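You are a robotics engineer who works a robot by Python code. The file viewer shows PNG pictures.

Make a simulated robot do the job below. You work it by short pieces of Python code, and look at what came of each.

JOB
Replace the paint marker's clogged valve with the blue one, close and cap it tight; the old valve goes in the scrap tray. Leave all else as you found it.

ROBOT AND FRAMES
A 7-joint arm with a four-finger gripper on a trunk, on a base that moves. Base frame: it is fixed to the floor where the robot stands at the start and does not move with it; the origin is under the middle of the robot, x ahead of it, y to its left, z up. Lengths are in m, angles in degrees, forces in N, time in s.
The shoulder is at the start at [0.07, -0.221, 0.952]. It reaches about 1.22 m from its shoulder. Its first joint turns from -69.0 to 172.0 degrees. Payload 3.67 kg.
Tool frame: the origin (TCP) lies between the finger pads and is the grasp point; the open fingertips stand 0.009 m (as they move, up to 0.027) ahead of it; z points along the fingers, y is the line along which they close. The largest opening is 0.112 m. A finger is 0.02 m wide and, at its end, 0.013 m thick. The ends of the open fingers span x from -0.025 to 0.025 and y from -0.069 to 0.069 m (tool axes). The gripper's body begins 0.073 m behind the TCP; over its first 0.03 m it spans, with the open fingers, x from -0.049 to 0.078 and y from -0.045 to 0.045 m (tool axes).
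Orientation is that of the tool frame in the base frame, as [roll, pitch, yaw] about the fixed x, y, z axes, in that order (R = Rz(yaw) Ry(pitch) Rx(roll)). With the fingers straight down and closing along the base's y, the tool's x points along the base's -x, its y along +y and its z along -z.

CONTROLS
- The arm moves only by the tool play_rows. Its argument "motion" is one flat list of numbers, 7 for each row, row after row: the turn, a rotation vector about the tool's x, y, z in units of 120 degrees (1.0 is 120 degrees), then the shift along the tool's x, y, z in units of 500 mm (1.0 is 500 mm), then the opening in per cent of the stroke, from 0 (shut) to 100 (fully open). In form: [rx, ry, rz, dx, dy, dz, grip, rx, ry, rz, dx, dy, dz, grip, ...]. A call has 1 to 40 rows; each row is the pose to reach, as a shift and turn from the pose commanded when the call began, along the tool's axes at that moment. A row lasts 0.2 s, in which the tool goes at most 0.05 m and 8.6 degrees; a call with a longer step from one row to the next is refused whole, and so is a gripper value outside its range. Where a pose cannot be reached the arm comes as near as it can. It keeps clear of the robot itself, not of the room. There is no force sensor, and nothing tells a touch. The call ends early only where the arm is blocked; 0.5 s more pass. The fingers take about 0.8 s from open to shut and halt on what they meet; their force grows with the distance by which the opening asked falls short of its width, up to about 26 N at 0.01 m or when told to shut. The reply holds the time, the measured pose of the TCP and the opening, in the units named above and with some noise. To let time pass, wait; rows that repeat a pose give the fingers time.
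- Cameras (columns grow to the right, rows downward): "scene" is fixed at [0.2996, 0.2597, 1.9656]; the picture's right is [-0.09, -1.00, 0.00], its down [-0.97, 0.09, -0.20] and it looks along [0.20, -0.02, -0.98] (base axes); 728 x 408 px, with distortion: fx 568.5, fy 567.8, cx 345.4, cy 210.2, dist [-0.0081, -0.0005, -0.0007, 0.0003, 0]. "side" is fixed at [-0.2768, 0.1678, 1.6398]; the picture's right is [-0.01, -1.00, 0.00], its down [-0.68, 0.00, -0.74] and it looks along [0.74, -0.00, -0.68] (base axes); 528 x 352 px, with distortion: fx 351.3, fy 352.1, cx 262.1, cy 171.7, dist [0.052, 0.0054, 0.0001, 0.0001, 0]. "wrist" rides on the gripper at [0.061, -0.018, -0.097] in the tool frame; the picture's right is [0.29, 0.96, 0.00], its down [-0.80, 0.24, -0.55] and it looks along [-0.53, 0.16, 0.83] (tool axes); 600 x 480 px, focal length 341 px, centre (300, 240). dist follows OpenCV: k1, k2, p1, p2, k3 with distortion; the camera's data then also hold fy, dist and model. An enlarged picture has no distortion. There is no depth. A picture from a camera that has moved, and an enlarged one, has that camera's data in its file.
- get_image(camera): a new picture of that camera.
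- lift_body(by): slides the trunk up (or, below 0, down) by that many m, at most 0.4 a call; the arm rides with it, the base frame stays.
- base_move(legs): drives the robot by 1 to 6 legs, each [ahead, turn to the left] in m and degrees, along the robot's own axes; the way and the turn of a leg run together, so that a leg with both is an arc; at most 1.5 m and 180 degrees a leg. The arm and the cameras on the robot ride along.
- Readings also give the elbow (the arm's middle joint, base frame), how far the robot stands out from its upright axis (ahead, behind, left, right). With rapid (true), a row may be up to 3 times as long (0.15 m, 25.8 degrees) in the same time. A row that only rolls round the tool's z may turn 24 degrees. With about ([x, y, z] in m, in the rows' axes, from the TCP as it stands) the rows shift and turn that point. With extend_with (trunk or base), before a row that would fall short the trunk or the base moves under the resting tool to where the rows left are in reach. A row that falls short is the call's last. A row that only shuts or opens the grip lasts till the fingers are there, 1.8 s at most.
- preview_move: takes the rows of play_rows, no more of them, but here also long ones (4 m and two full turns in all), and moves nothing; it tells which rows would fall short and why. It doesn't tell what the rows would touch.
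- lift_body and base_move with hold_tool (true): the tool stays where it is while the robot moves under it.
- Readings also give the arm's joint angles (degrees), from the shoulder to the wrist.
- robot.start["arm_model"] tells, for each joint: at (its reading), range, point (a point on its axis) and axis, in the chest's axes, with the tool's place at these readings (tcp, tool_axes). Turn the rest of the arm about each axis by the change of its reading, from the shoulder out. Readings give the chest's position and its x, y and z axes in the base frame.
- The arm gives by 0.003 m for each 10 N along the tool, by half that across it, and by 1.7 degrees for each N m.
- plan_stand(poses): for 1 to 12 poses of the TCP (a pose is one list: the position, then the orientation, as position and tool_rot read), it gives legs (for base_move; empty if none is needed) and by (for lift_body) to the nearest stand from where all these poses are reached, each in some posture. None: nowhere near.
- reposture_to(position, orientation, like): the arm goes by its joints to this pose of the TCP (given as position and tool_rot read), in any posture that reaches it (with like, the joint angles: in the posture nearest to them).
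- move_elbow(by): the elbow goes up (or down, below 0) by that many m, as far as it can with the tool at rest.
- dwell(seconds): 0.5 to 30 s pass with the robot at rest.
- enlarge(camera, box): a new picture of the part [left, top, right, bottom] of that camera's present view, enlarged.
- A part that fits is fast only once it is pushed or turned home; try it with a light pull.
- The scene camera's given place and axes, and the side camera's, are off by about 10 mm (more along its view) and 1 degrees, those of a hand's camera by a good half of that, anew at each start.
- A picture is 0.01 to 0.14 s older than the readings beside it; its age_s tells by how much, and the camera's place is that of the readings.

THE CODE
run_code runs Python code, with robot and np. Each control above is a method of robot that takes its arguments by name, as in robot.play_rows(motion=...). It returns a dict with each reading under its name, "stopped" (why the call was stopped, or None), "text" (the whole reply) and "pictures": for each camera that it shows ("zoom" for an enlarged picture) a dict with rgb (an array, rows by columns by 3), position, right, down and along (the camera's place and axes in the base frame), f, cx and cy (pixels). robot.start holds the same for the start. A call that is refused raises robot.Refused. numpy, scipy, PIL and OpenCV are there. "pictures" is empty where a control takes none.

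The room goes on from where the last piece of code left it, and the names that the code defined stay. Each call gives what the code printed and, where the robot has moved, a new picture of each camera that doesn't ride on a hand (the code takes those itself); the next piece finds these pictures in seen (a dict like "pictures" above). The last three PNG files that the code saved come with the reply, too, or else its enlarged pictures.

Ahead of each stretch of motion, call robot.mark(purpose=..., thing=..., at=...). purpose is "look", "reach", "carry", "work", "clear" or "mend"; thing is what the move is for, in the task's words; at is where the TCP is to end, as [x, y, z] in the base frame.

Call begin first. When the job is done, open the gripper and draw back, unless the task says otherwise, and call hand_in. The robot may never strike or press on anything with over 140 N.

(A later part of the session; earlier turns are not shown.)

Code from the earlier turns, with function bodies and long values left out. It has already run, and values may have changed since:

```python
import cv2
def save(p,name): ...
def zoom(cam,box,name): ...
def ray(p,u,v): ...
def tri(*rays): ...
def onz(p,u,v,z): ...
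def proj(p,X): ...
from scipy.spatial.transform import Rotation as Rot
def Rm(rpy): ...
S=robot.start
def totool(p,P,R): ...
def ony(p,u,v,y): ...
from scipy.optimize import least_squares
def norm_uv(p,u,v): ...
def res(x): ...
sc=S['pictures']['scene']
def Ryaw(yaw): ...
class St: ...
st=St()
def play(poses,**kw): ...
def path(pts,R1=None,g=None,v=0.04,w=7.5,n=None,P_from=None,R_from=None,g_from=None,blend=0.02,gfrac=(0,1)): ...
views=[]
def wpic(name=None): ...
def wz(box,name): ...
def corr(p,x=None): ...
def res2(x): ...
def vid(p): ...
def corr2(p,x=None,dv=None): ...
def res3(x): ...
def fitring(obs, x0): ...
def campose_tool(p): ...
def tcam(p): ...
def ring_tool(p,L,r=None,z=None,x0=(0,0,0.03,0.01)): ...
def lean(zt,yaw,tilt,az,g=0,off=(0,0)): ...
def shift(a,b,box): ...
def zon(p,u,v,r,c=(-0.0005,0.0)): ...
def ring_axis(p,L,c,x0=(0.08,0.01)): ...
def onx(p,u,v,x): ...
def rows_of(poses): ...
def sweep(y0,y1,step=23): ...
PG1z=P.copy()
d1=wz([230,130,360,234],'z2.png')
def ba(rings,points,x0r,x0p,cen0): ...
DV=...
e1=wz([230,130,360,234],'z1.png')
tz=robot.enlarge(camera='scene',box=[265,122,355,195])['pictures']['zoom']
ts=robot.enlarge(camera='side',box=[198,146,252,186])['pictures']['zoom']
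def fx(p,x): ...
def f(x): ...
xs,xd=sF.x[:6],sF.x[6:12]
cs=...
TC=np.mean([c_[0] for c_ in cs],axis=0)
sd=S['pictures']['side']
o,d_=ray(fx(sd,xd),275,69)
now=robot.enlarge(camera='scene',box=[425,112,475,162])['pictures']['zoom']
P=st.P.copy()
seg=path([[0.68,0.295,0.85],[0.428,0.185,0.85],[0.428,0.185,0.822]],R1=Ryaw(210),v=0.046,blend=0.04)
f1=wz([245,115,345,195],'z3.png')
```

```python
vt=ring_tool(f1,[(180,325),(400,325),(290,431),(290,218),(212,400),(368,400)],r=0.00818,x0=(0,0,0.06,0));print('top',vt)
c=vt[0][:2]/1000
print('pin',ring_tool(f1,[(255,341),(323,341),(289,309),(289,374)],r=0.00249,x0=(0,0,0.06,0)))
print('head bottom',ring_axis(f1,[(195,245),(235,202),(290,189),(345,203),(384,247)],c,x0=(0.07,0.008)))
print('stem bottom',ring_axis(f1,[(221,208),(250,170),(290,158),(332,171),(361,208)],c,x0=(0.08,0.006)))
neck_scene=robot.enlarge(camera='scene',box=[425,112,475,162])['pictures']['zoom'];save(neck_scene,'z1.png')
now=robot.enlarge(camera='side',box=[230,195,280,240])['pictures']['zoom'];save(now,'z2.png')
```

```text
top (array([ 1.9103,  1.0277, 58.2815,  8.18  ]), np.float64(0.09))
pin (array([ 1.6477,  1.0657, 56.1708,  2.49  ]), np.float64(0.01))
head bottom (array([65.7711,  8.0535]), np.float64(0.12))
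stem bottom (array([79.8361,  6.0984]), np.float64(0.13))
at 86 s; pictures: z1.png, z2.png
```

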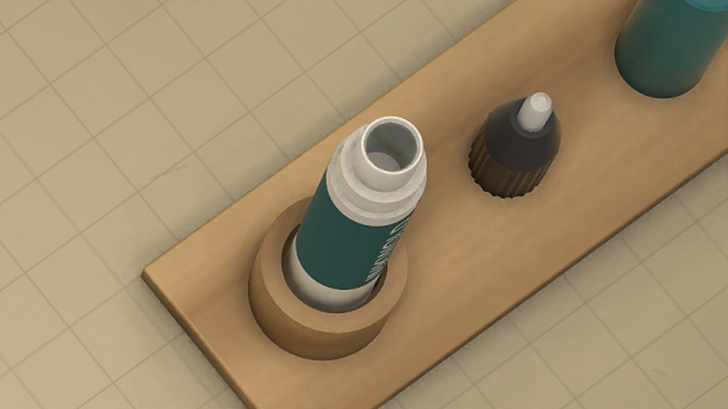

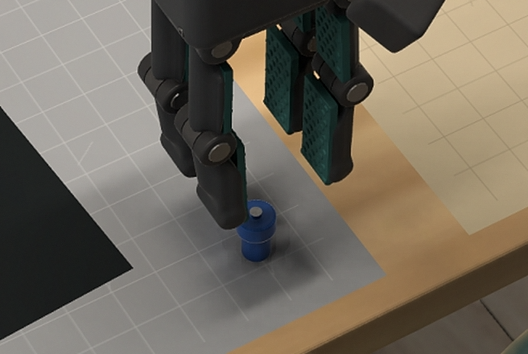

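```python
off=st.R@np.array([0.0018,0.00105,0]); Bc=st.P[:2]+off[:2]; print(Bc)
play(path([[Bc[0],Bc[1],0.7835]],g=26,n=4))
v_=wpic()
f2=wz([230,140,360,244],'z1.png')
```

```text
[0.4259 0.185 ]
t 87.0 pos [0.4245, 0.1833, 0.7844] err mm [-1.4162 -1.7093  0.9   ] rot err [ 0.07  0.27 -0.  ] open 0.0294 stopped None 
  q [149.2, -9.0, 52.7, 123.2, -33.9, -35.6, 49.3]
view 37 cam in tool [ 0.0607 -0.0177 -0.097 ] [-0.5317  0.1599  0.8317] [0.2909 0.9567 0.0021]
at 87 s; pictures: scene, side, z1.png
```

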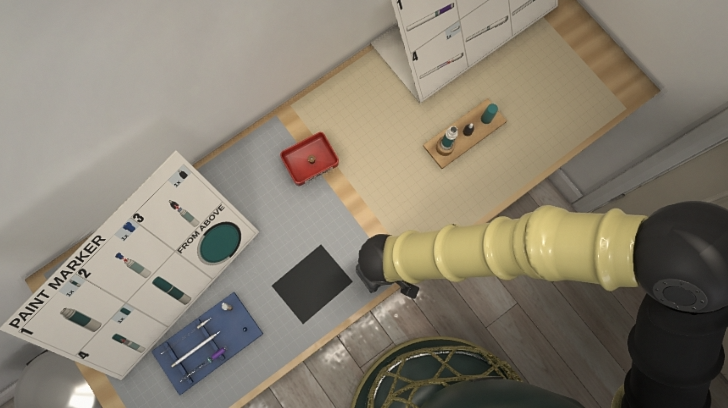

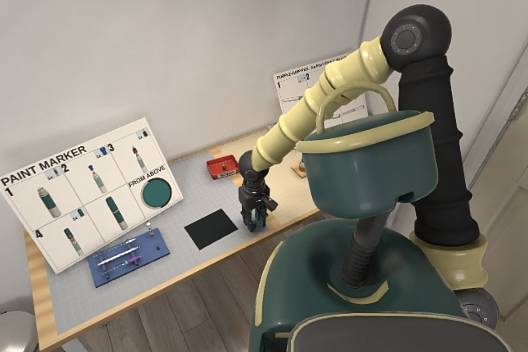

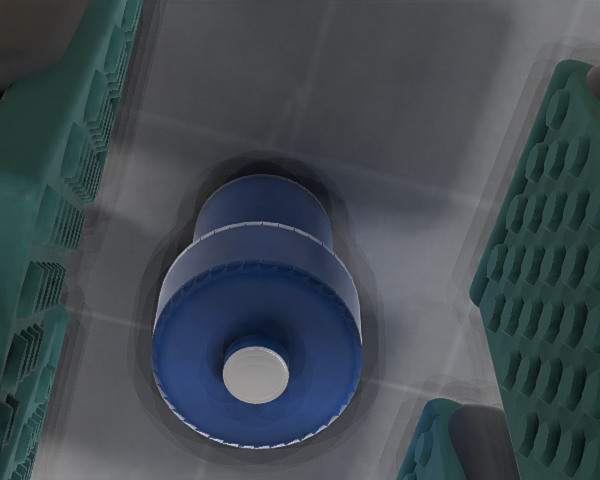

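```python
vt=ring_tool(f2,[(151,352),(362,352),(257,448),(257,260),(183,420),(332,420)],r=0.00818,x0=(0,0,0.02,0));print('top',vt)
print('pin',ring_tool(f2,[(223,375),(289,375),(256,346),(256,404)],r=0.00249,x0=(0,0,0.02,0)))
print('old valve same way',ring_tool(d1,[(178,378),(393,378),(286,473),(210,445),(362,445),(286,284)],r=0.00818,x0=(0,0,0.02,0)))
print('old valve gripped, pin',ring_tool(e1,[(233,403),(299,403),(266,374),(266,432)],r=0.00249,x0=(0,0,0.02,0)))
```

```text
top (array([-2.0371, -0.2688, 20.8528,  8.18  ]), np.float64(0.09))
pin (array([-1.666 , -0.2967, 17.4031,  2.49  ]), np.float64(0.01))
old valve same way (array([ 0.4086,  1.3641, 20.852 ,  8.18  ]), np.float64(0.04))
old valve gripped, pin (array([-0.5517,  0.146 , 18.5146,  2.49  ]), np.float64(0.0))
at 87 s; pictures: none, as the robot has not moved
```

```python
off=st.R@np.array([-0.0015,-0.0004,0]); P=st.P+off
play([(P,st.R,22),(P,st.R,17),(P,st.R,12),(P,st.R,0)])
f3=wz([230,140,360,244],'z1.png')
robot.mark(purpose='carry',thing="blue valve to the marker's neck",at=[0.6995,0.0005,0.886])
play([(P+[0,0,d_],st.R,0) for d_ in (0.004,0.015,0.03)])
v_=wpic()
f4=wz([230,130,360,234],'z2.png')
now=robot.enlarge(camera='side',box=[230,190,280,235])['pictures']['zoom'];save(now,'z3.png')
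```

```text
t 88.1 pos [0.427, 0.1854, 0.7856] err mm [-0.4152 -0.0129  2.1   ] rot err [ 0.07  0.27 -0.  ] open 0.0125 stopped None 
  q [149.1, -9.0, 52.7, 122.8, -33.8, -35.8, 49.1]
t 89.2 pos [0.4272, 0.1856, 0.8138] err mm [-0.2152  0.1871  0.3   ] rot err [ 0.07  0.27 -0.  ] open 0.0125 stopped None 
  q [150.2, -6.6, 54.4, 122.2, -32.9, -39.3, 48.4]
view 38 cam in tool [ 0.0611 -0.0178 -0.0962] [-0.531   0.1614  0.8318] [0.2926 0.9562 0.0013]
at 89 s; pictures: scene, side, z1.png, z2.png, z3.png
```

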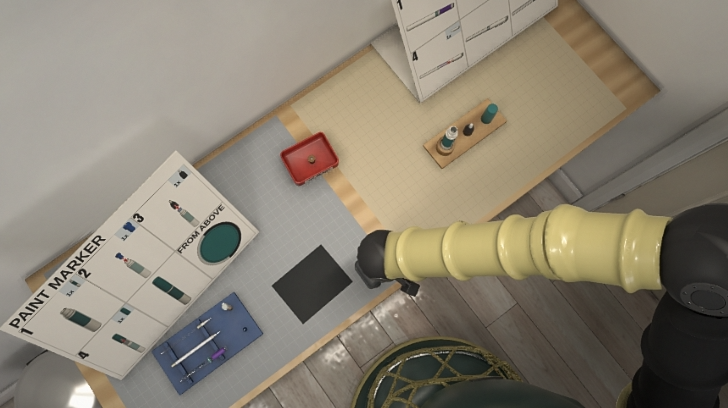

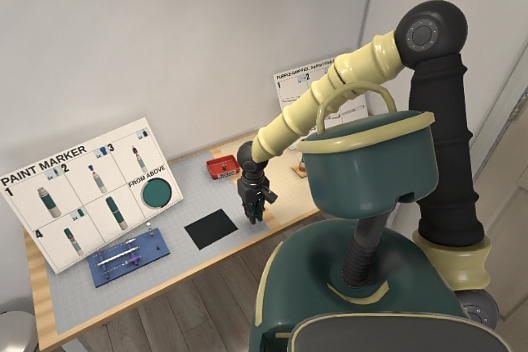

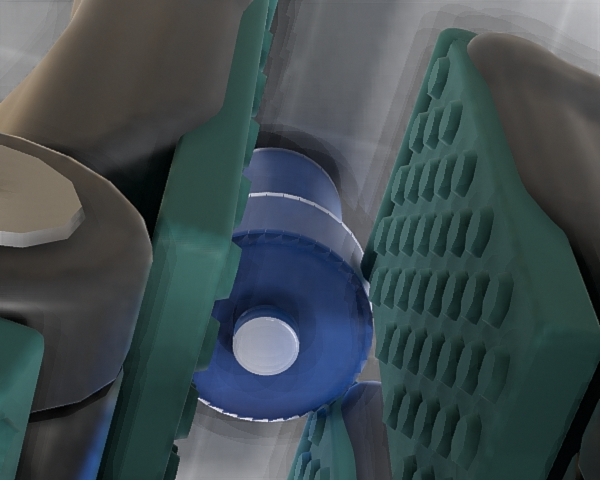

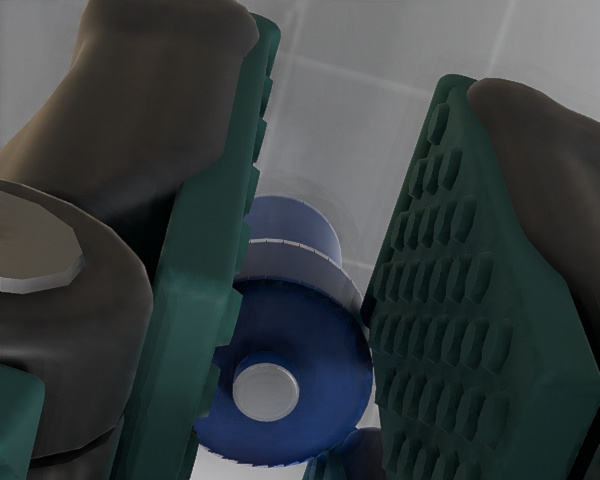

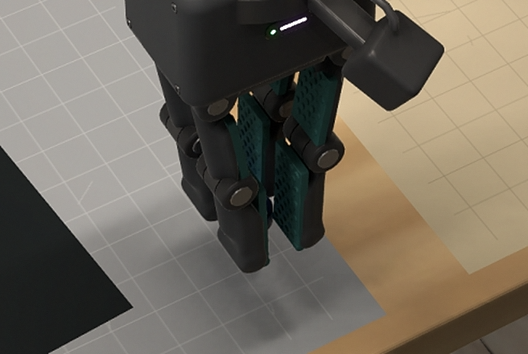

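```python
play(path([[0.47,0.156,0.90],[0.66,0.028,0.94],[0.6997,0.0005,0.94],[0.6997,0.0005,0.909]],v=0.046,blend=0.05))
v39=wpic('z1.png')
g1=wz([240,110,350,198],'z2.png')
g2=wz([200,60,400,220],'z3.png')
```

```text
t 91.9 pos [0.699, -0.001, 0.9107] err mm [-0.7 -1.5  1.7] rot err [ 0.12  0.19 -0.  ] open 0.0125 stopped None 
  q [141.6, 14.4, 42.3, 101.2, -39.5, -62.0, 21.1]
view 39 cam in tool [ 0.0612 -0.019  -0.0982] [-0.5305  0.1579  0.8329] [0.29   0.957  0.0032]
at 92 s; pictures: scene, side, z1.png, z2.png, z3.png
```

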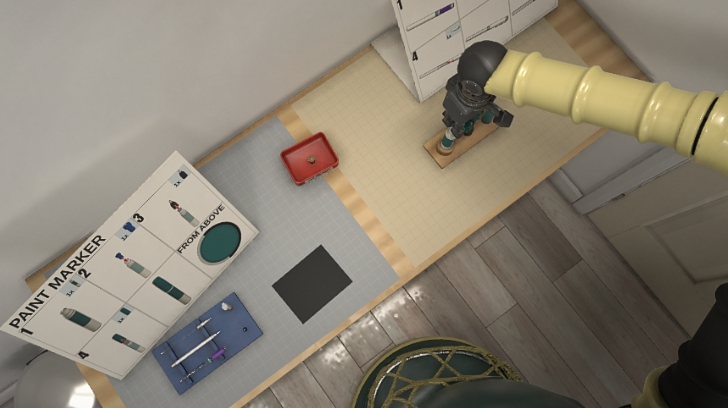

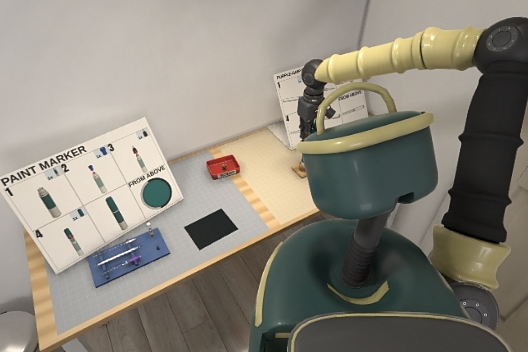

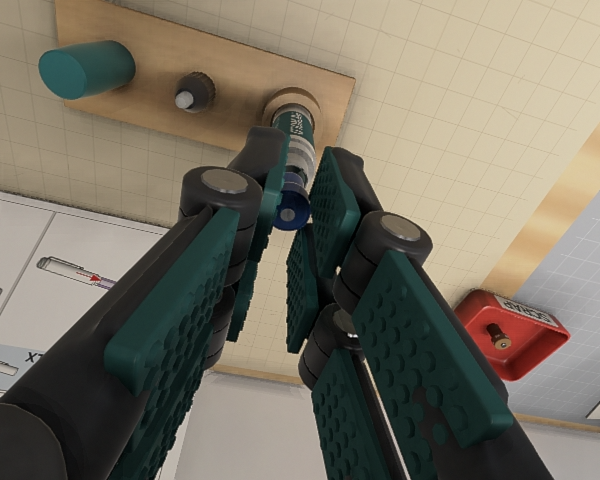

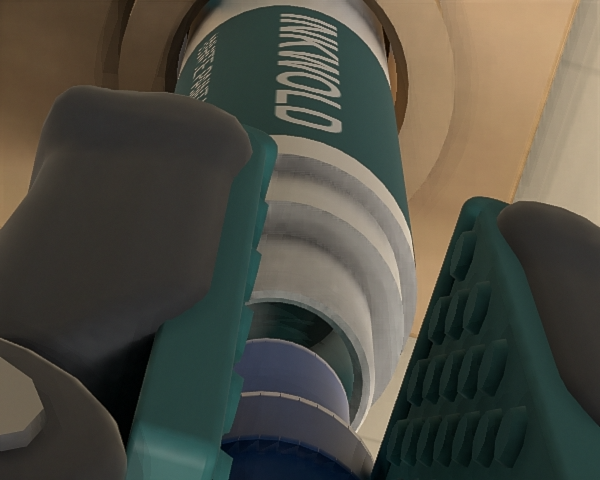

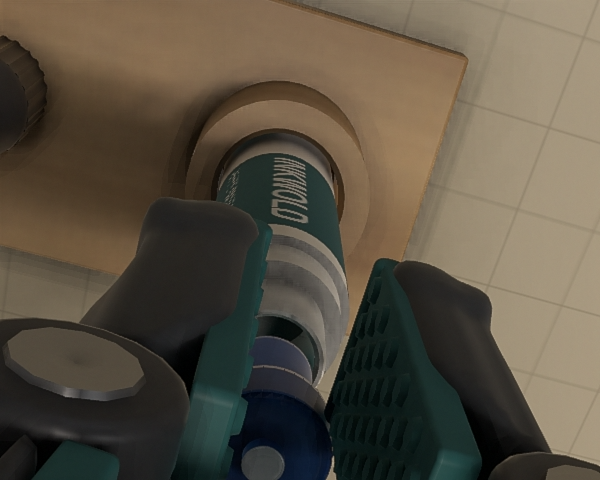

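```python
ZT=0.7375
def Kmat(p): return np.array([[p['f'],0,p['cx']-0.5],[0,p['f'],p['cy']-0.5],[0,0,1]])
def Hplane(p,z):
    Rc=np.array([p['right'],p['down'],p['along']]); t=-Rc@np.array(p['position'])
    return Kmat(p)@np.c_[Rc[:,0],Rc[:,1],Rc[:,2]*z+t]
def hp(rgb):
    g=cv2.cvtColor(np.asarray(rgb),cv2.COLOR_RGB2GRAY).astype(np.float32)
    return (cv2.GaussianBlur(g,(0,0),0.7)/(cv2.GaussianBlur(g,(0,0),4)+1)-1).astype(np.float32)
def matmask(rgb):
    a=cv2.GaussianBlur(np.asarray(rgb),(0,0),1).astype(float)
    return ((a[...,0]>110)&(a[...,0]-a[...,2]>18)&(a[...,1]/(a[...,0]+1)>0.87)).astype(np.uint8)
def reg(v,refs,it=3,verbose=True):
    q=corr(v); q0=dict(q); I=hp(v['rgb']); mv=matmask(v['rgb']); x=np.zeros(6)
    for k in range(it):
        q=fx(q0,x); Xs=[];us=[]; W=12; Sr=4 if k==0 else 2
        for ref in refs:
            H=Hplane(q,ZT)@np.linalg.inv(Hplane(ref,ZT))
            J=hp(cv2.warpPerspective(np.asarray(ref['rgb']),H,(600,480),flags=cv2.INTER_CUBIC)); mj=cv2.warpPerspective(matmask(ref['rgb']),H,(600,480),flags=cv2.INTER_NEAREST)
            m=cv2.erode(mj&mv,np.ones((2*W+9,2*W+9),np.uint8),borderValue=0)
            for yy in range(20,460,10):
                for xx in range(20,580,10):
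                    if not m[yy,xx]: continue
                    T=J[yy-W:yy+W+1,xx-W:xx+W+1]; Cc=cv2.matchTemplate(I[yy-W-Sr:yy+W+Sr+1,xx-W-Sr:xx+W+Sr+1],T,cv2.TM_CCOEFF_NORMED)
                    _,mx,_,(a,b)=cv2.minMaxLoc(Cc)
                    if mx<0.5 or a in(0,2*Sr) or b in(0,2*Sr): continue
                    da=(Cc[b,a-1]-Cc[b,a+1])/(2*(Cc[b,a-1]-2*mx+Cc[b,a+1])); db=(Cc[b-1,a]-Cc[b+1,a])/(2*(Cc[b-1,a]-2*mx+Cc[b+1,a]))
                    Xs.append(onz(q,xx+.5,yy+.5,ZT)); us.append([xx+.5+a-Sr+da,yy+.5+b-Sr+db])
        Xs=np.array(Xs);us=np.array(us)
        def f(x):
            p=fx(q0,x); D=Xs-p['position']; zc=D@p['along']
            return np.r_[(p['cx']+p['f']*(D@p['right'])/zc-us[:,0])/0.3,(p['cy']+p['f']*(D@p['down'])/zc-us[:,1])/0.3,x/np.array([.001]*3+[.002]*3)]
        s=least_squares(f,x,x_scale=0.001,loss='soft_l1'); x=s.x
    if verbose: print('reg',len(Xs),'patches, med px',round(float(np.median(np.abs(s.fun))*0.3),3),'dx',x*1000)
    return fx(q0,x)
def toolpose(q):
    tq=tcam(q); Rt=np.array([q['right'],q['down'],q['along']]).T@np.array([tq['right'],tq['down'],tq['along']]); return q['position']-Rt@tq['position'],Rt
ref31=corr2(views[31],None,DV[31]); P31,R31=toolpose(ref31); print(P31)
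q30=reg(views[30],[ref31]); print(toolpose(q30)[0],toolpose(corr2(views[30],None,DV[30]))[0])
q39=reg(v39,[ref31,q30]); Pq,Rq=toolpose(q39); print(Pq,Rot.from_matrix(Rq@st.R.T).as_rotvec(degrees=True))
zn=Pq[2]-0.8582; print('neck top in tool z',zn, 'socket in tool',Rq.T@(np.array([0.7,-0.0002,0.7661])-Pq)*1000)
print('neck',ring_tool(g1,[(252,290),(300,292),(340,313),(366,350),(374,385)],z=zn,x0=(0,0,0,0.008)))
print('neck r fixed',ring_tool(g1,[(252,290),(300,292),(340,313),(366,350),(374,385)],z=zn,r=0.00824))
print('bore',ring_tool(g1,[(252,304),(290,305),(325,320),(352,352),(362,390),(356,420)],z=zn,x0=(0,0,0,0.007)))
print('label top',ring_tool(g1,[(275,135),(330,144),(375,173),(404,215)],z=zn+0.0263,r=0.01266))
print('label bottom',ring_tool(g1,[(180,78),(220,27),(290,6),(350,28),(389,80)],z=zn+0.0263+0.0497,x0=(0,0,0,0.0126)))
print('stem',ring_tool(g1,[(245,341),(275,339),(310,351),(337,380),(349,415)],z=0.0435,r=0.0061),ring_tool(g1,[(245,341),(275,339),(310,351),(337,380),(349,415)],z=0.0435,x0=(0,0,0,0.006)))
print('head top',ring_tool(f4,[(372,380),(358,320),(310,287),(270,279),(268,467),(205,445),(335,445)],r=0.00818,x0=(0,0,0.02,0)))
```

```text
[ 0.7014 -0.0005  0.8858]
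reg 381 patches, med px 0.023 dx [ 1.0141 -0.5826 -0.3396  1.9089 -0.7041 -0.3826]
[ 0.6989 -0.0006  0.9218] [ 0.6989 -0.0006  0.9217]
reg 813 patches, med px 0.026 dx [-0.2521  0.7052 -1.0034  1.769   0.6555  0.6068]
[ 0.6993 -0.0014  0.9109] [0.0671 0.0396 0.0634]
neck top in tool z 0.0527087329740652 socket in tool [ -1.218    0.4459 144.8095]
neck (array([-1.2907,  0.4723, 52.7087,  8.0608]), np.float64(0.06))
neck r fixed (array([-1.4853,  0.3884, 52.7087,  8.24  ]), np.float64(0.06))
bore (array([-1.7523,  0.4004, 52.7087,  7.3285]), np.float64(0.04))
label top (array([-1.4328,  0.555 , 79.0087, 12.66  ]), np.float64(0.06))
label bottom (array([ -1.3632,   0.428 , 128.7087,  12.7086]), np.float64(0.06))
stem (array([ 0.0563, -0.1608, 43.5   ,  6.1   ]), np.float64(0.1)) (array([-0.1402, -0.236 , 43.5   ,  6.2761]), np.float64(0.08))
head top (array([-0.4103,  0.2065, 22.7602,  8.18  ]), np.float64(0.17))
at 92 s; pictures: none, as the robot has not moved
```

```python
NK=Pq+Rq@np.array([-0.0014,0.00045,zn]); print('neck top',NK)
stem=np.array([-0.0002,-0.0001,0.0435])
def err_to(target,pt):
    v=wpic(); q=reg(v,refs); P,R=toolpose(q); e=np.array(target)-(P+R@np.array(pt))
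    print('true-cmd',(P-st.P)*1000,'tilt',Rot.from_matrix(R@st.R.T).as_rotvec(degrees=True).round(2),'target - point',e*1000); return e,q
refs=[ref31,q30]
e_=NK-(Pq+Rq@stem); print(e_)
P=st.P+np.r_[e_[:2],-0.0065]
play(path([P],n=3))
e_,q=err_to(NK,stem)
g3=wz([240,110,350,198],'z2.png')
```

```text
neck top [ 0.7002 -0.0002  0.8582]
[ 0.0008  0.0011 -0.0092]
t 92.8 pos [0.7007, 0.0006, 0.9031] err mm [ 0.2433 -0.9879  0.6   ] rot err [ 0.07  0.27 -0.  ] open 0.0125 stopped None 
  q [141.1, 14.0, 42.0, 101.4, -39.6, -61.2, 21.2]
view 40 cam in tool [ 0.0618 -0.0188 -0.0966] [-0.5305  0.1595  0.8326] [0.2911 0.9567 0.0022]
reg 837 patches, med px 0.024 dx [-0.4333  0.8786 -0.2959  1.5598 -0.0916 -0.492 ]
true-cmd [-0.2952 -1.1714 -0.0312] tilt [0.07 0.11 0.06] target - point [-0.0843 -0.6977 -0.7679]
at 93 s; pictures: scene, side, z2.png
```

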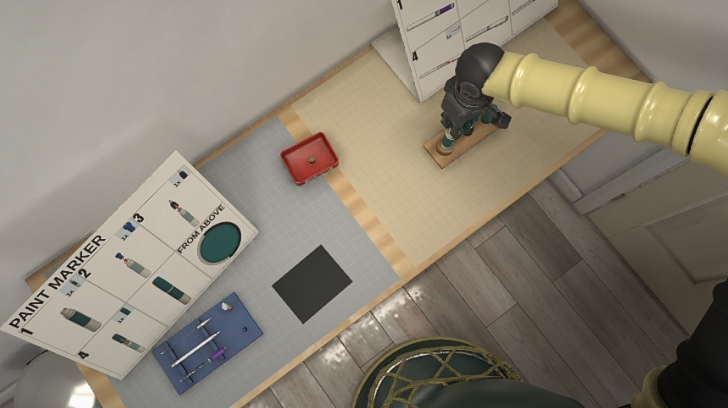

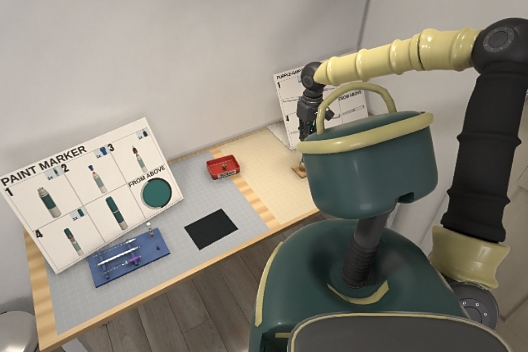

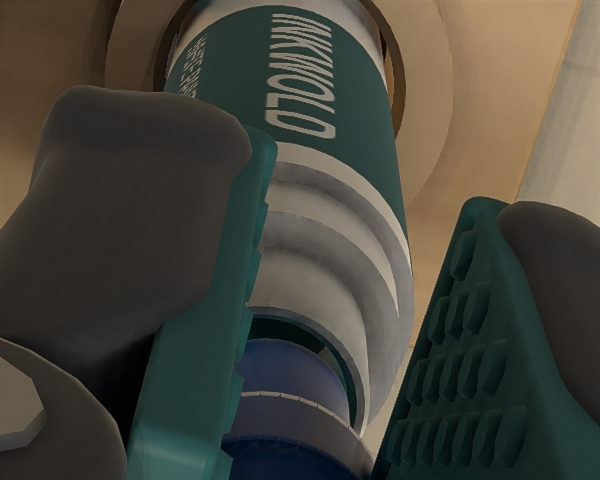

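```python
robot.mark(purpose='work',thing="blue valve: press home in the neck",at=[0.7004,0.001,0.885])
xy=st.P[:2]+np.array([-0.0001,-0.0005])
play([(np.r_[xy,z_],st.R,0) for z_ in (0.9012,0.898,0.894,0.890,0.887,0.8848)])
e_,q=err_to(NK,[0,0,0.0297])
g4=wz([230,130,360,234],'z2.png')
g5=wz([200,60,400,220],'z3.png')
```

```text
t 94.3 pos [0.6999, 0.0002, 0.8894] err mm [-0.4567 -0.8879  4.6   ] rot err [ 0.04  0.14 -0.  ] open 0.0125 stopped None 
  q [140.3, 13.9, 41.6, 102.1, -40.6, -59.7, 21.9]
view 41 cam in tool [ 0.0623 -0.0173 -0.0956] [-0.5331  0.161   0.8306] [0.29   0.957  0.0006]
reg 931 patches, med px 0.026 dx [ 0.4931 -0.3732 -0.8393 -0.7296  0.4736 -0.286 ]
true-cmd [-1.1196 -1.1649  2.613 ] tilt [ 0.11 -0.07  0.01] target - point [ 0.9449 -0.1947  0.4876]
at 94 s; pictures: scene, side, z2.png, z3.png
```

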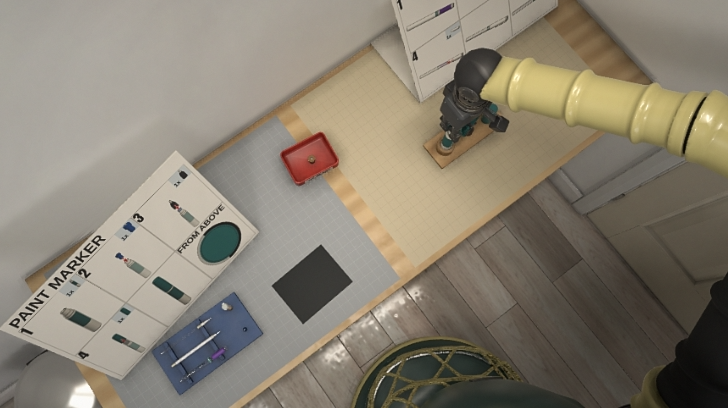

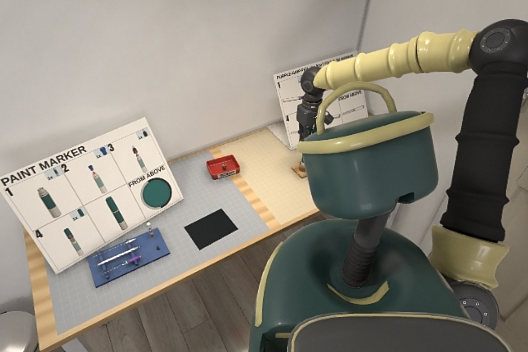

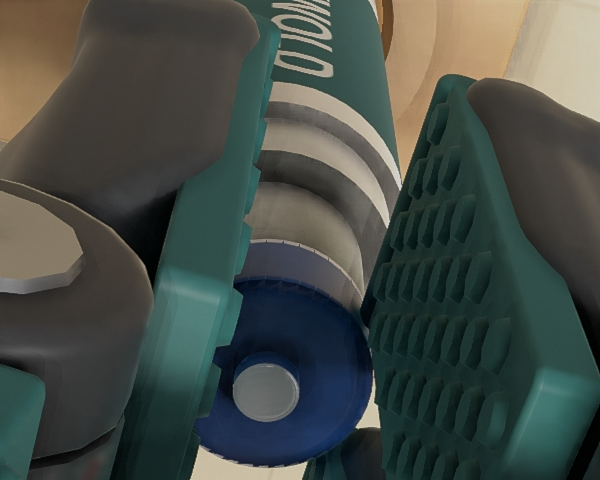

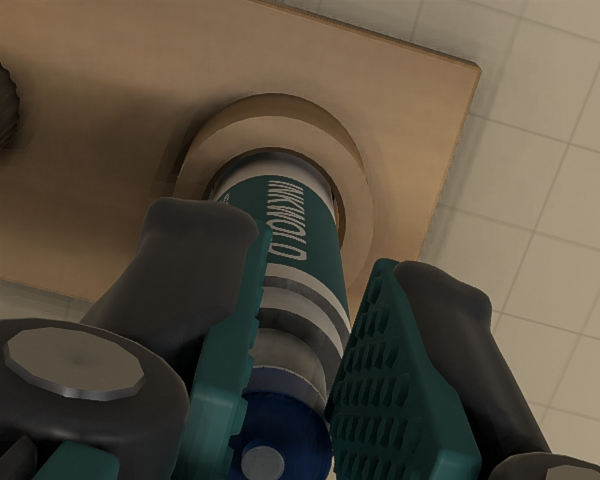

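```python
robot.mark(purpose='work',thing="blue valve: light pull to check the fit",at=[xy[0],xy[1],0.892])
play([(np.r_[xy,z_],st.R,0) for z_ in (0.887,0.890,0.892)])
e_,q=err_to(NK,[0,0,0.0297])
g6=wz([230,130,360,234],'z2.png')
print('barrel vs hand px',shift(g4,g6,(280,20,390,200)))
```

```text
t 95.3 pos [0.6994, 0.0002, 0.891] err mm [-0.9567 -0.8879 -1.    ] rot err [ 0.07  0.27 -0.  ] open 0.0125 stopped None 
  q [140.6, 13.9, 41.7, 102.0, -40.2, -60.0, 21.7]
view 42 cam in tool [ 0.0614 -0.0178 -0.098 ] [-0.5311  0.1605  0.832 ] [0.2907 0.9569 0.001 ]
reg 904 patches, med px 0.024 dx [-0.4006 -0.0601 -1.7257  0.6875 -0.6545 -0.2334]
true-cmd [-1.5226 -0.8336 -1.5037] tilt [0.11 0.08 0.05] target - point [ 1.4283 -0.5265 -2.5958]
barrel vs hand px [ -3.1249 -10.0732]
at 95 s; pictures: scene, side, z2.png
```

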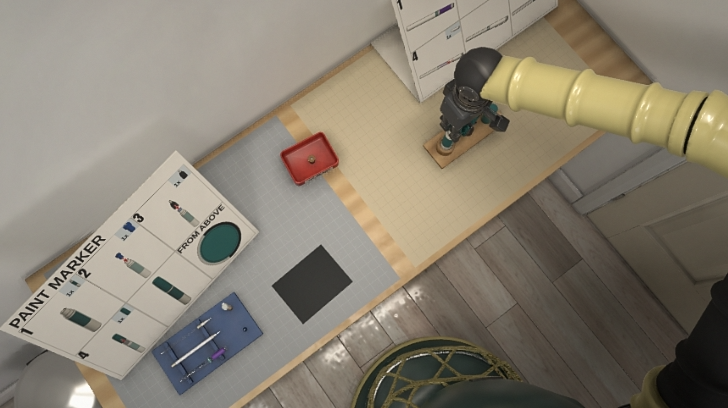

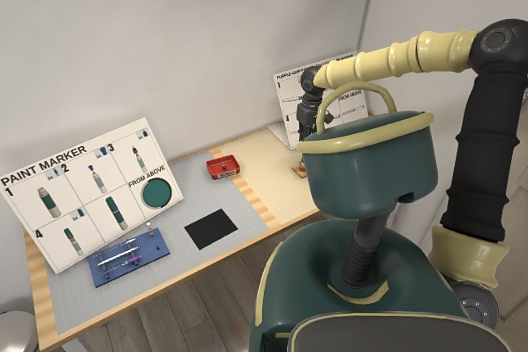

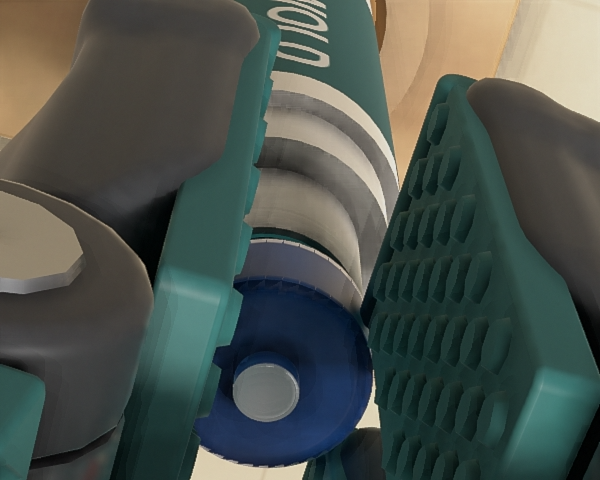

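```python
robot.mark(purpose='work',thing="blue valve: lift clear and press home again",at=[0.701,0.0005,0.879])
xy=xy+np.array([0.0010,-0.0005])
play([(np.r_[xy,z_],st.R,0) for z_ in (0.896,0.902,0.9055)])
e_,q=err_to(NK,stem)
g7=wz([240,110,350,198],'z2.png')
Pq,Rq=toolpose(q)
```

```text
t 96.2 pos [0.7008, -0.0009, 0.906] err mm [-0.5567 -1.4879  0.5   ] rot err [ 0.07  0.27 -0.  ] open 0.0125 stopped None 
  q [141.2, 14.1, 42.0, 101.3, -39.5, -61.4, 21.0]
view 43 cam in tool [ 0.0614 -0.0179 -0.0954] [-0.5325  0.1596  0.8313] [0.2898 0.9571 0.002 ]
reg 823 patches, med px 0.025 dx [-0.2658  0.164   0.1375  0.2841  0.9194  0.9344]
true-cmd [-0.9722 -1.3141 -0.7427] tilt [0.11 0.09 0.06] target - point [-0.3239  0.4194 -3.0564]
at 96 s; pictures: scene, side, z2.png
```

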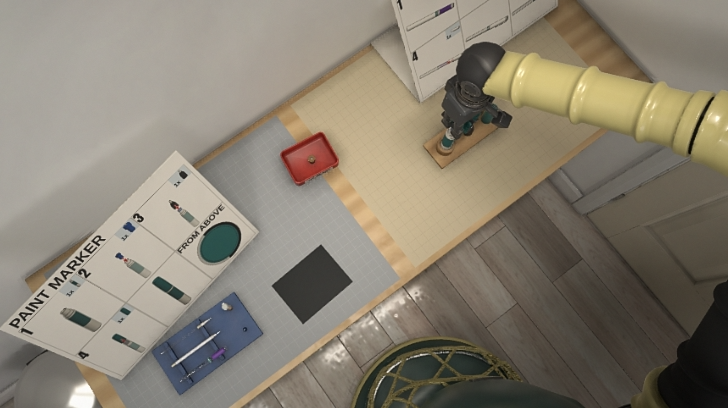

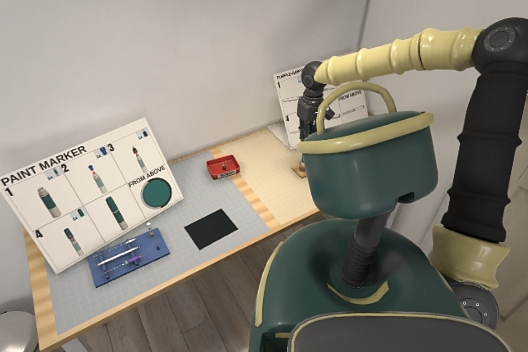

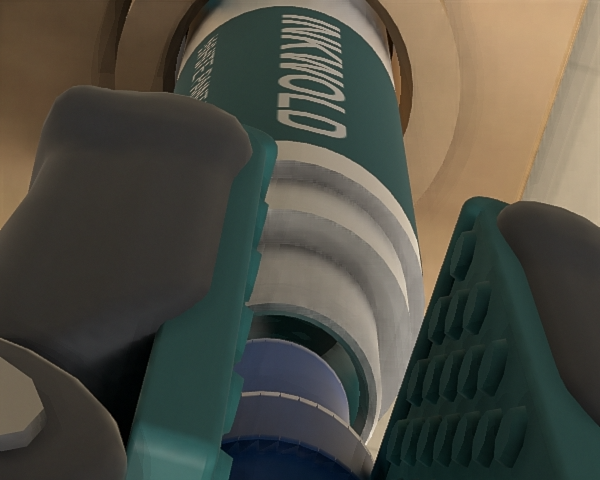

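```python
zn=Pq[2]-0.8582
nk=ring_tool(g7,[(250,305),(295,306),(340,327),(368,365),(377,400)],z=zn,r=0.0081);print('neck',nk)
print('label top',ring_tool(g7,[(277,141),(335,151),(380,181),(412,225)],z=zn+0.0263,r=0.01266))
off=Rq@np.r_[nk[0][:2]/1000-stem[:2],0]; print(off)
xy=xy+off[:2]*0.8
play([(np.r_[xy,z_],st.R,0) for z_ in (0.9035,0.900,0.895,0.890,0.886,0.8825,0.880,0.880)])
e_,q=err_to(NK,[0,0,0.0297])
g8=wz([230,130,360,234],'z2.png')
print('barrel vs hand px',shift(g4,g8,(280,20,390,200)),'valve vs hand',shift(g4,g8,(225,340,320,440)))
```

```text
neck (array([-0.2689,  0.2079, 46.5573,  8.1   ]), np.float64(0.05))
label top (array([-0.2074,  0.53  , 72.8573, 12.66  ]), np.float64(0.05))
[-0.0001  0.0003  0.    ]
t 97.9 pos [0.7006, 0.0006, 0.8886] err mm [-0.681  -0.2287  8.6   ] rot err [-0. -0. -0.] open 0.0125 stopped None 
  q [140.4, 13.6, 41.5, 102.0, -40.5, -59.5, 21.8]
view 44 cam in tool [ 0.0614 -0.0178 -0.0964] [-0.5323  0.158   0.8317] [0.2887 0.9574 0.0028]
reg 934 patches, med px 0.028 dx [-0.3987  0.0929 -0.8087  1.6041  2.0684  1.2721]
true-cmd [-1.3075 -0.0815  7.3207] tilt [ 0.04 -0.13  0.02] target - point [ 0.1765 -0.9827  0.5799]
barrel vs hand px [ 1.6491 -4.9536] valve vs hand [-0.1673  0.445 ]
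at 98 s; pictures: scene, side, z2.png
```

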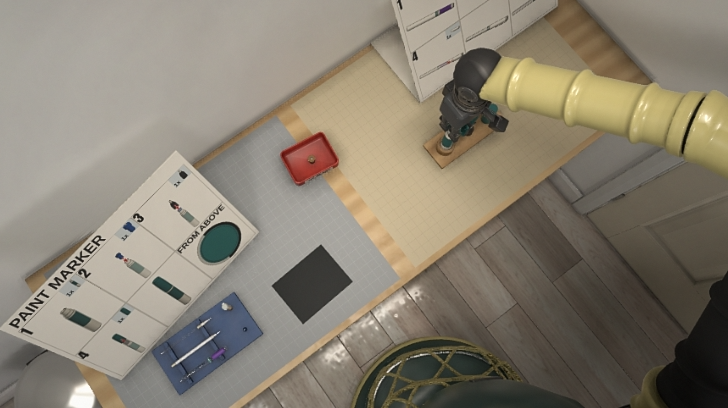

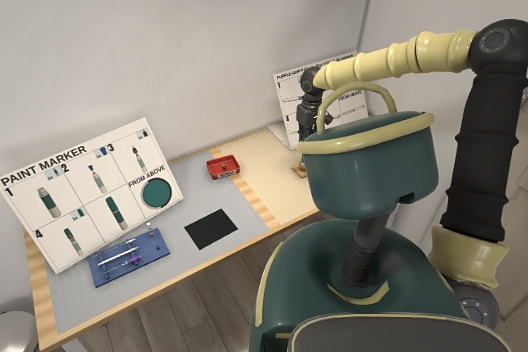

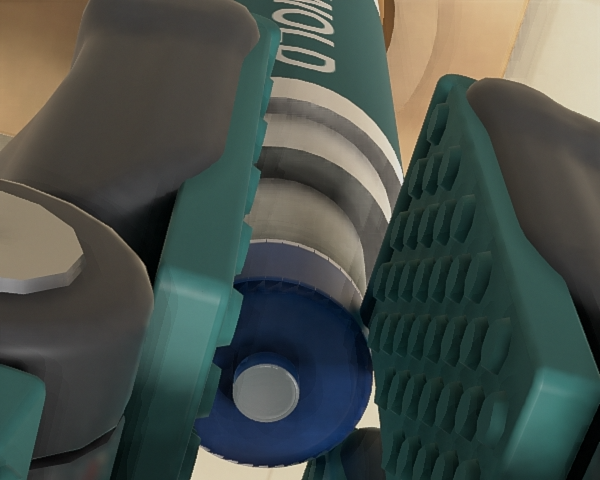

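```python
robot.mark(purpose='work',thing="blue valve: light pull to check the fit",at=[xy[0],xy[1],0.8915])
play([(np.r_[xy,z_],st.R,0) for z_ in (0.884,0.888,0.8905,0.8915)])
e_,q=err_to(NK,[0,0,0.0297])
g9=wz([230,130,360,234],'z2.png')
print('barrel vs hand px',shift(g8,g9,(280,20,390,200)))
```

```text
t 99.2 pos [0.7012, 0.0004, 0.8929] err mm [-0.081  -0.4287  1.4   ] rot err [ 0.04  0.14 -0.  ] open 0.0125 stopped None 
  q [140.7, 13.7, 41.5, 101.7, -40.1, -60.1, 21.4]
view 45 cam in tool [ 0.0611 -0.0171 -0.0978] [-0.5319  0.1597  0.8316] [0.291  0.9567 0.0024]
reg 898 patches, med px 0.026 dx [ 0.4066 -0.89   -1.6567  0.1776 -0.0908 -0.5371]
true-cmd [ 0.186  -0.5524  0.7418] tilt [ 0.02 -0.11  0.05] target - point [-1.303  -0.5013 -4.3412]
Traceback (most recent call last):
  File "code82", line 6, in <module>
    print('barrel vs hand px',shift(g8,g9,(280,20,390,200)))
                              ~~~~~^^^^^^^^^^^^^^^^^^^^^^^^
  File "code31", line 8, in shift
    cv2.findTransformECC(A,B,Wm,cv2.MOTION_TRANSLATION,(3,100,1e-6),None,5); return Wm[:,2]
    ~~~~~~~~~~~~~~~~~~~~^^^^^^^^^^^^^^^^^^^^^^^^^^^^^^^^^^^^^^^^^^^^^^^^^^^
cv2.error: OpenCV(4.12.0) /io/opencv/modules/video/src/ecc.cpp:589: error: (-7:Iterations do not converge) The algorithm stopped before its convergence. The correlation is going to be minimized. Images may be uncorrelated or non-overlapped in function 'findTransformECC'
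at 99 s; pictures: scene, side, z2.png
```

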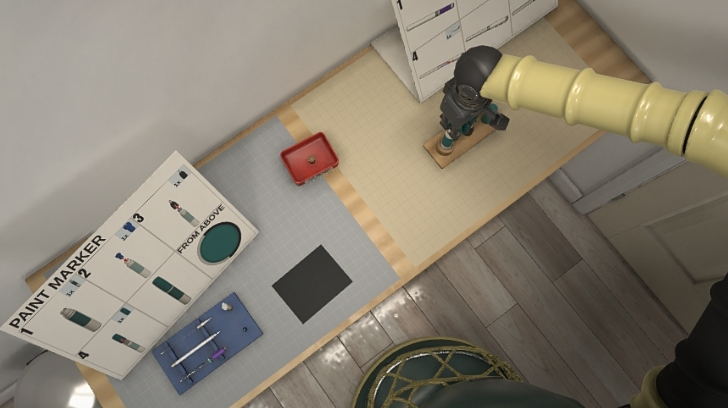

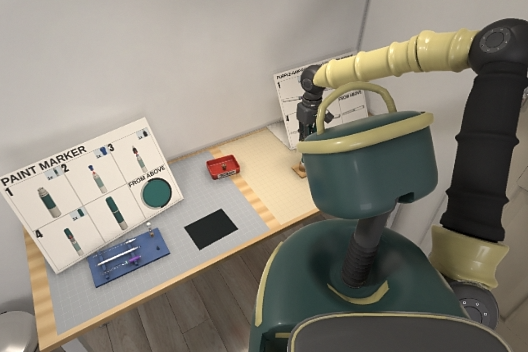

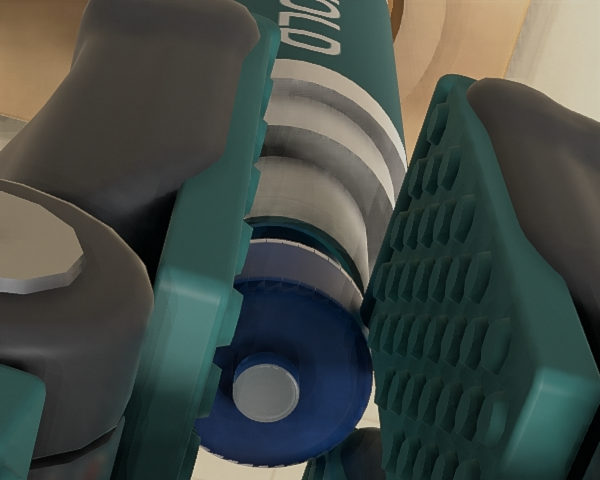

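```python
robot.mark(purpose='work',thing="blue valve: seat in the neck",at=[xy[0],xy[1],0.886])
xy2=xy+np.array([-0.0007,-0.0004])
play([(np.r_[xy2,z_],st.R,0) for z_ in (0.889,0.8868,0.886)])
robot.mark(purpose='clear',thing="blue valve",at=[xy2[0],xy2[1],0.915])
play([(np.r_[xy2,0.886],st.R,30)]+[(np.r_[xy2,z_],st.R,30) for z_ in (0.890,0.902,0.915)])
e_,q=err_to(NK,[0,0,0.0297])
h1=wz([240,110,350,198],'z1.png')
Pq,Rq=toolpose(q); q46=q
h2=wz([140,60,240,140],'z2.png')
```

```text
t 100.0 pos [0.7007, 0.0004, 0.8889] err mm [ 0.119  -0.0287  2.9   ] rot err [ 0.09  0.05 -0.  ] open 0.0125 stopped None 
  q [140.3, 14.0, 41.7, 102.0, -40.7, -59.9, 22.0]
t 101.9 pos [0.7014, 0.0018, 0.9151] err mm [0.819  1.3713 0.1   ] rot err [ 0.09  0.05 -0.  ] open 0.0336 stopped None 
  q [141.8, 14.1, 42.4, 100.8, -39.2, -62.3, 21.0]
view 46 cam in tool [ 0.0624 -0.019  -0.0989] [-0.531   0.1589  0.8323] [0.2909 0.9567 0.003 ]
reg 922 patches, med px 0.029 dx [-0.206   1.3143 -2.22    1.8214  0.9373 -0.8336]
true-cmd [ 0.1058  1.1324 -0.0742] tilt [ 0.09 -0.11  0.04] target - point [ -0.5256  -1.8203 -27.0252]
at 102 s; pictures: scene, side, z1.png, z2.png
```

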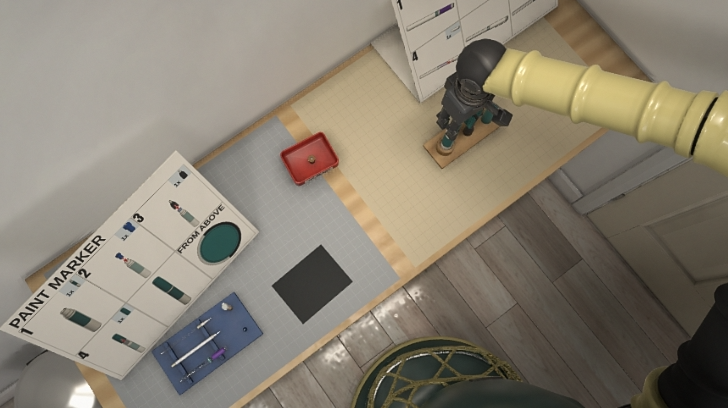

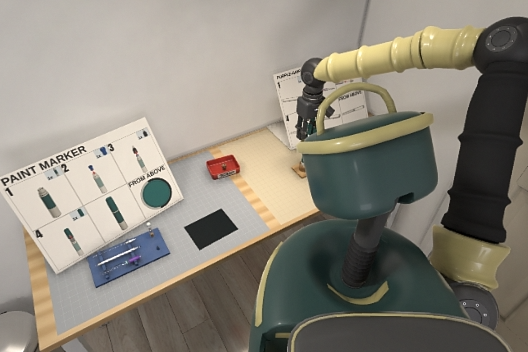

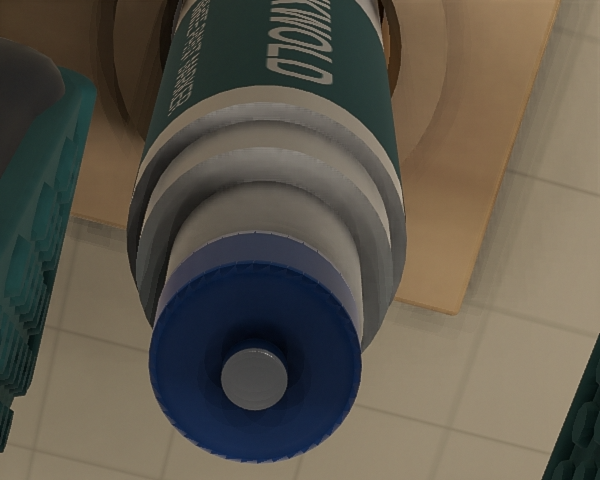

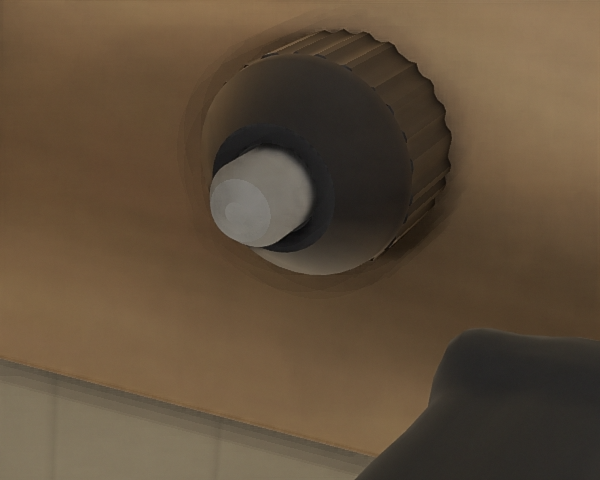

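```python
def withcam(p,q):
    r=dict(p)
    for k in('position','right','down','along'): r[k]=q[k]
    return r
def ring_base(p,q,L,z,r=None,x0=(0.7,0,0.01)):
    pp=withcam(p,q)
    X=np.array([onz(pp,u,v,z)[:2] for u,v in L])
    f=lambda x: (np.linalg.norm(X-x[:2],axis=1)-(x[2] if r is None else r))*1000
    s=least_squares(f,np.r_[X.mean(0)+(np.array(x0[:2])-X.mean(0))*0.8,x0[2]],x_scale=0.001); return s.x,round(np.abs(s.fun).max(),2)
print('label top',ring_base(h1,q46,[(143,157),(190,105),(265,85),(340,107),(400,185)],0.832))
print('head bottom',ring_base(h1,q46,[(162,293),(200,247),(260,232),(320,250),(357,300)],0.8582))
print('valve top',ring_base(h1,q46,[(149,362),(361,366),(255,463),(258,261),(180,433),(330,435)],0.8655))
print('pin',ring_base(h1,q46,[(221,379),(288,379),(254,348),(254,410)],0.8682))
print('holder ribs top',ring_base(h2,q46,[(202,140),(300,55),(385,100),(411,185),(380,252),(318,275)],0.7655,x0=(0.733,-0.056,0.011)))
print('holder cone top',ring_base(h2,q46,[(213,170),(270,125),(334,190),(285,252)],0.778,x0=(0.733,-0.056,0.006)))
print('holder bottom',ring_base(h2,q46,[(329,30),(386,40),(419,66),(444,105),(452,140),(445,185)],0.7445,x0=(0.733,-0.056,0.011)))
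print(PG1z)
```

```text
label top (array([ 0.7005, -0.0001,  0.0128]), np.float64(0.07))
head bottom (array([ 0.7005, -0.0002,  0.0083]), np.float64(0.07))
valve top (array([ 0.7004, -0.0004,  0.0082]), np.float64(0.07))
pin (array([ 0.7004, -0.0003,  0.0025]), np.float64(0.01))
holder ribs top (array([ 0.733 , -0.0577,  0.0109]), np.float64(0.29))
holder cone top (array([ 0.7332, -0.0576,  0.006 ]), np.float64(0.04))
holder bottom (array([ 0.7328, -0.0576,  0.0108]), np.float64(0.04))
[ 0.7329 -0.0558  0.7755]
at 102 s; pictures: none, as the robot has not moved
```

```python
refs=[ref31,q30,q46]
NH=np.array([0.7330,-0.0576]); MX=np.array([0.7004,-0.0002])
robot.mark(purpose='reach',thing="paint marker's nib holder",at=[0.733,-0.057,0.7755])
H=np.array([0.7330,-0.0568])
seg=path([[0.725,-0.042,0.917],[H[0],H[1],0.91],[H[0],H[1],0.888]],R1=Ryaw(301.4),w=8.3,blend=0.02)
seg2=[(np.array([H[0],H[1],z_]),Ryaw(301.4),30) for z_ in (0.872,0.845,0.817,0.797,0.790)]
play(seg+seg2)
e_,q=err_to(np.r_[NH,0.7445],[-0.0003,0,0.0304]); q47=q
i1=wz([225,130,355,234],'z1.png'); save(views[-1],'z2.png')
```

```text
t 106.5 pos [0.7332, -0.0572, 0.7896] err mm [ 0.2 -0.4 -0.4] rot err [-0.33  0.15 -0.1 ] open 0.0336 stopped None 
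  q [123.1, 26.2, 52.5, 102.2, -63.1, -65.7, -61.2]
view 47 cam in tool [ 0.0604 -0.0174 -0.097 ] [-0.5325  0.1582  0.8315] [0.2889 0.9573 0.0029]
reg 164 patches, med px 0.039 dx [ 0.4638 -1.983  -1.6827 -1.1441  4.5436 -0.2212]
true-cmd [-0.4522 -1.7698 -1.7972] tilt [-0.13  0.38 -0.16] target - point [  0.8078   0.7804 -13.304 ]
at 107 s; pictures: scene, side, z1.png, z2.png
```

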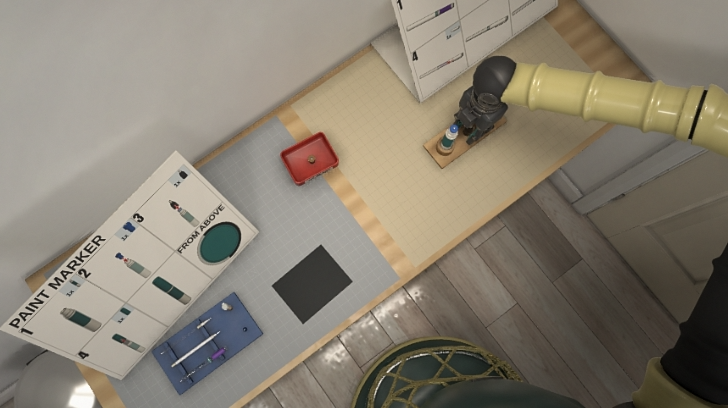

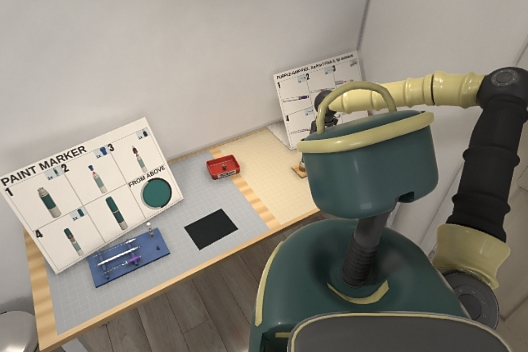

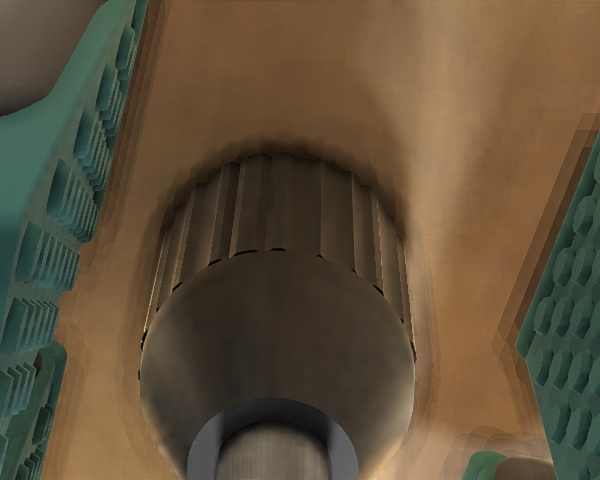

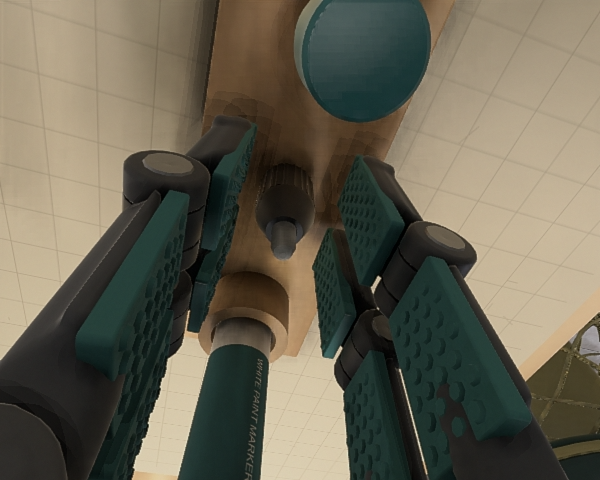

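```python
rt=ring_tool(i1,[(139,385),(175,293),(278,249),(378,293),(415,385),(160,448),(395,448)],r=0.0107,x0=(0,0,0.022,0));print('ribs top',rt)
off=st.R@np.r_[rt[0][:2]/1000-[-0.0003,0],0]; print(off)
H2=H+np.clip(off[:2],-0.0015,0.0015)
play([(np.r_[H2,0.785],st.R,29),(np.r_[H2,0.778],st.R,27),(np.r_[H2,0.7758],st.R,24),(np.r_[H2,0.7758],st.R,0)])
i2=wz([235,110,355,206],'z1.png')
v_=wpic('z2.png')
```

```text
ribs top (array([-0.1786, -0.9593, 20.487 , 10.7   ]), np.float64(0.29))
[ 0.0009  0.0004 -0.    ]
t 107.9 pos [0.733, -0.058, 0.7763] err mm [-0.8821 -1.5962  0.5   ] rot err [-0.12 -0.19 -0.1 ] open 0.0194 stopped None 
  q [122.5, 25.9, 51.7, 102.5, -64.1, -64.1, -60.6]
view 48 cam in tool [ 0.0611 -0.0179 -0.0961] [-0.5313  0.1596  0.8321] [0.2881 0.9577 0.0002]
at 108 s; pictures: scene, side, z1.png, z2.png
```

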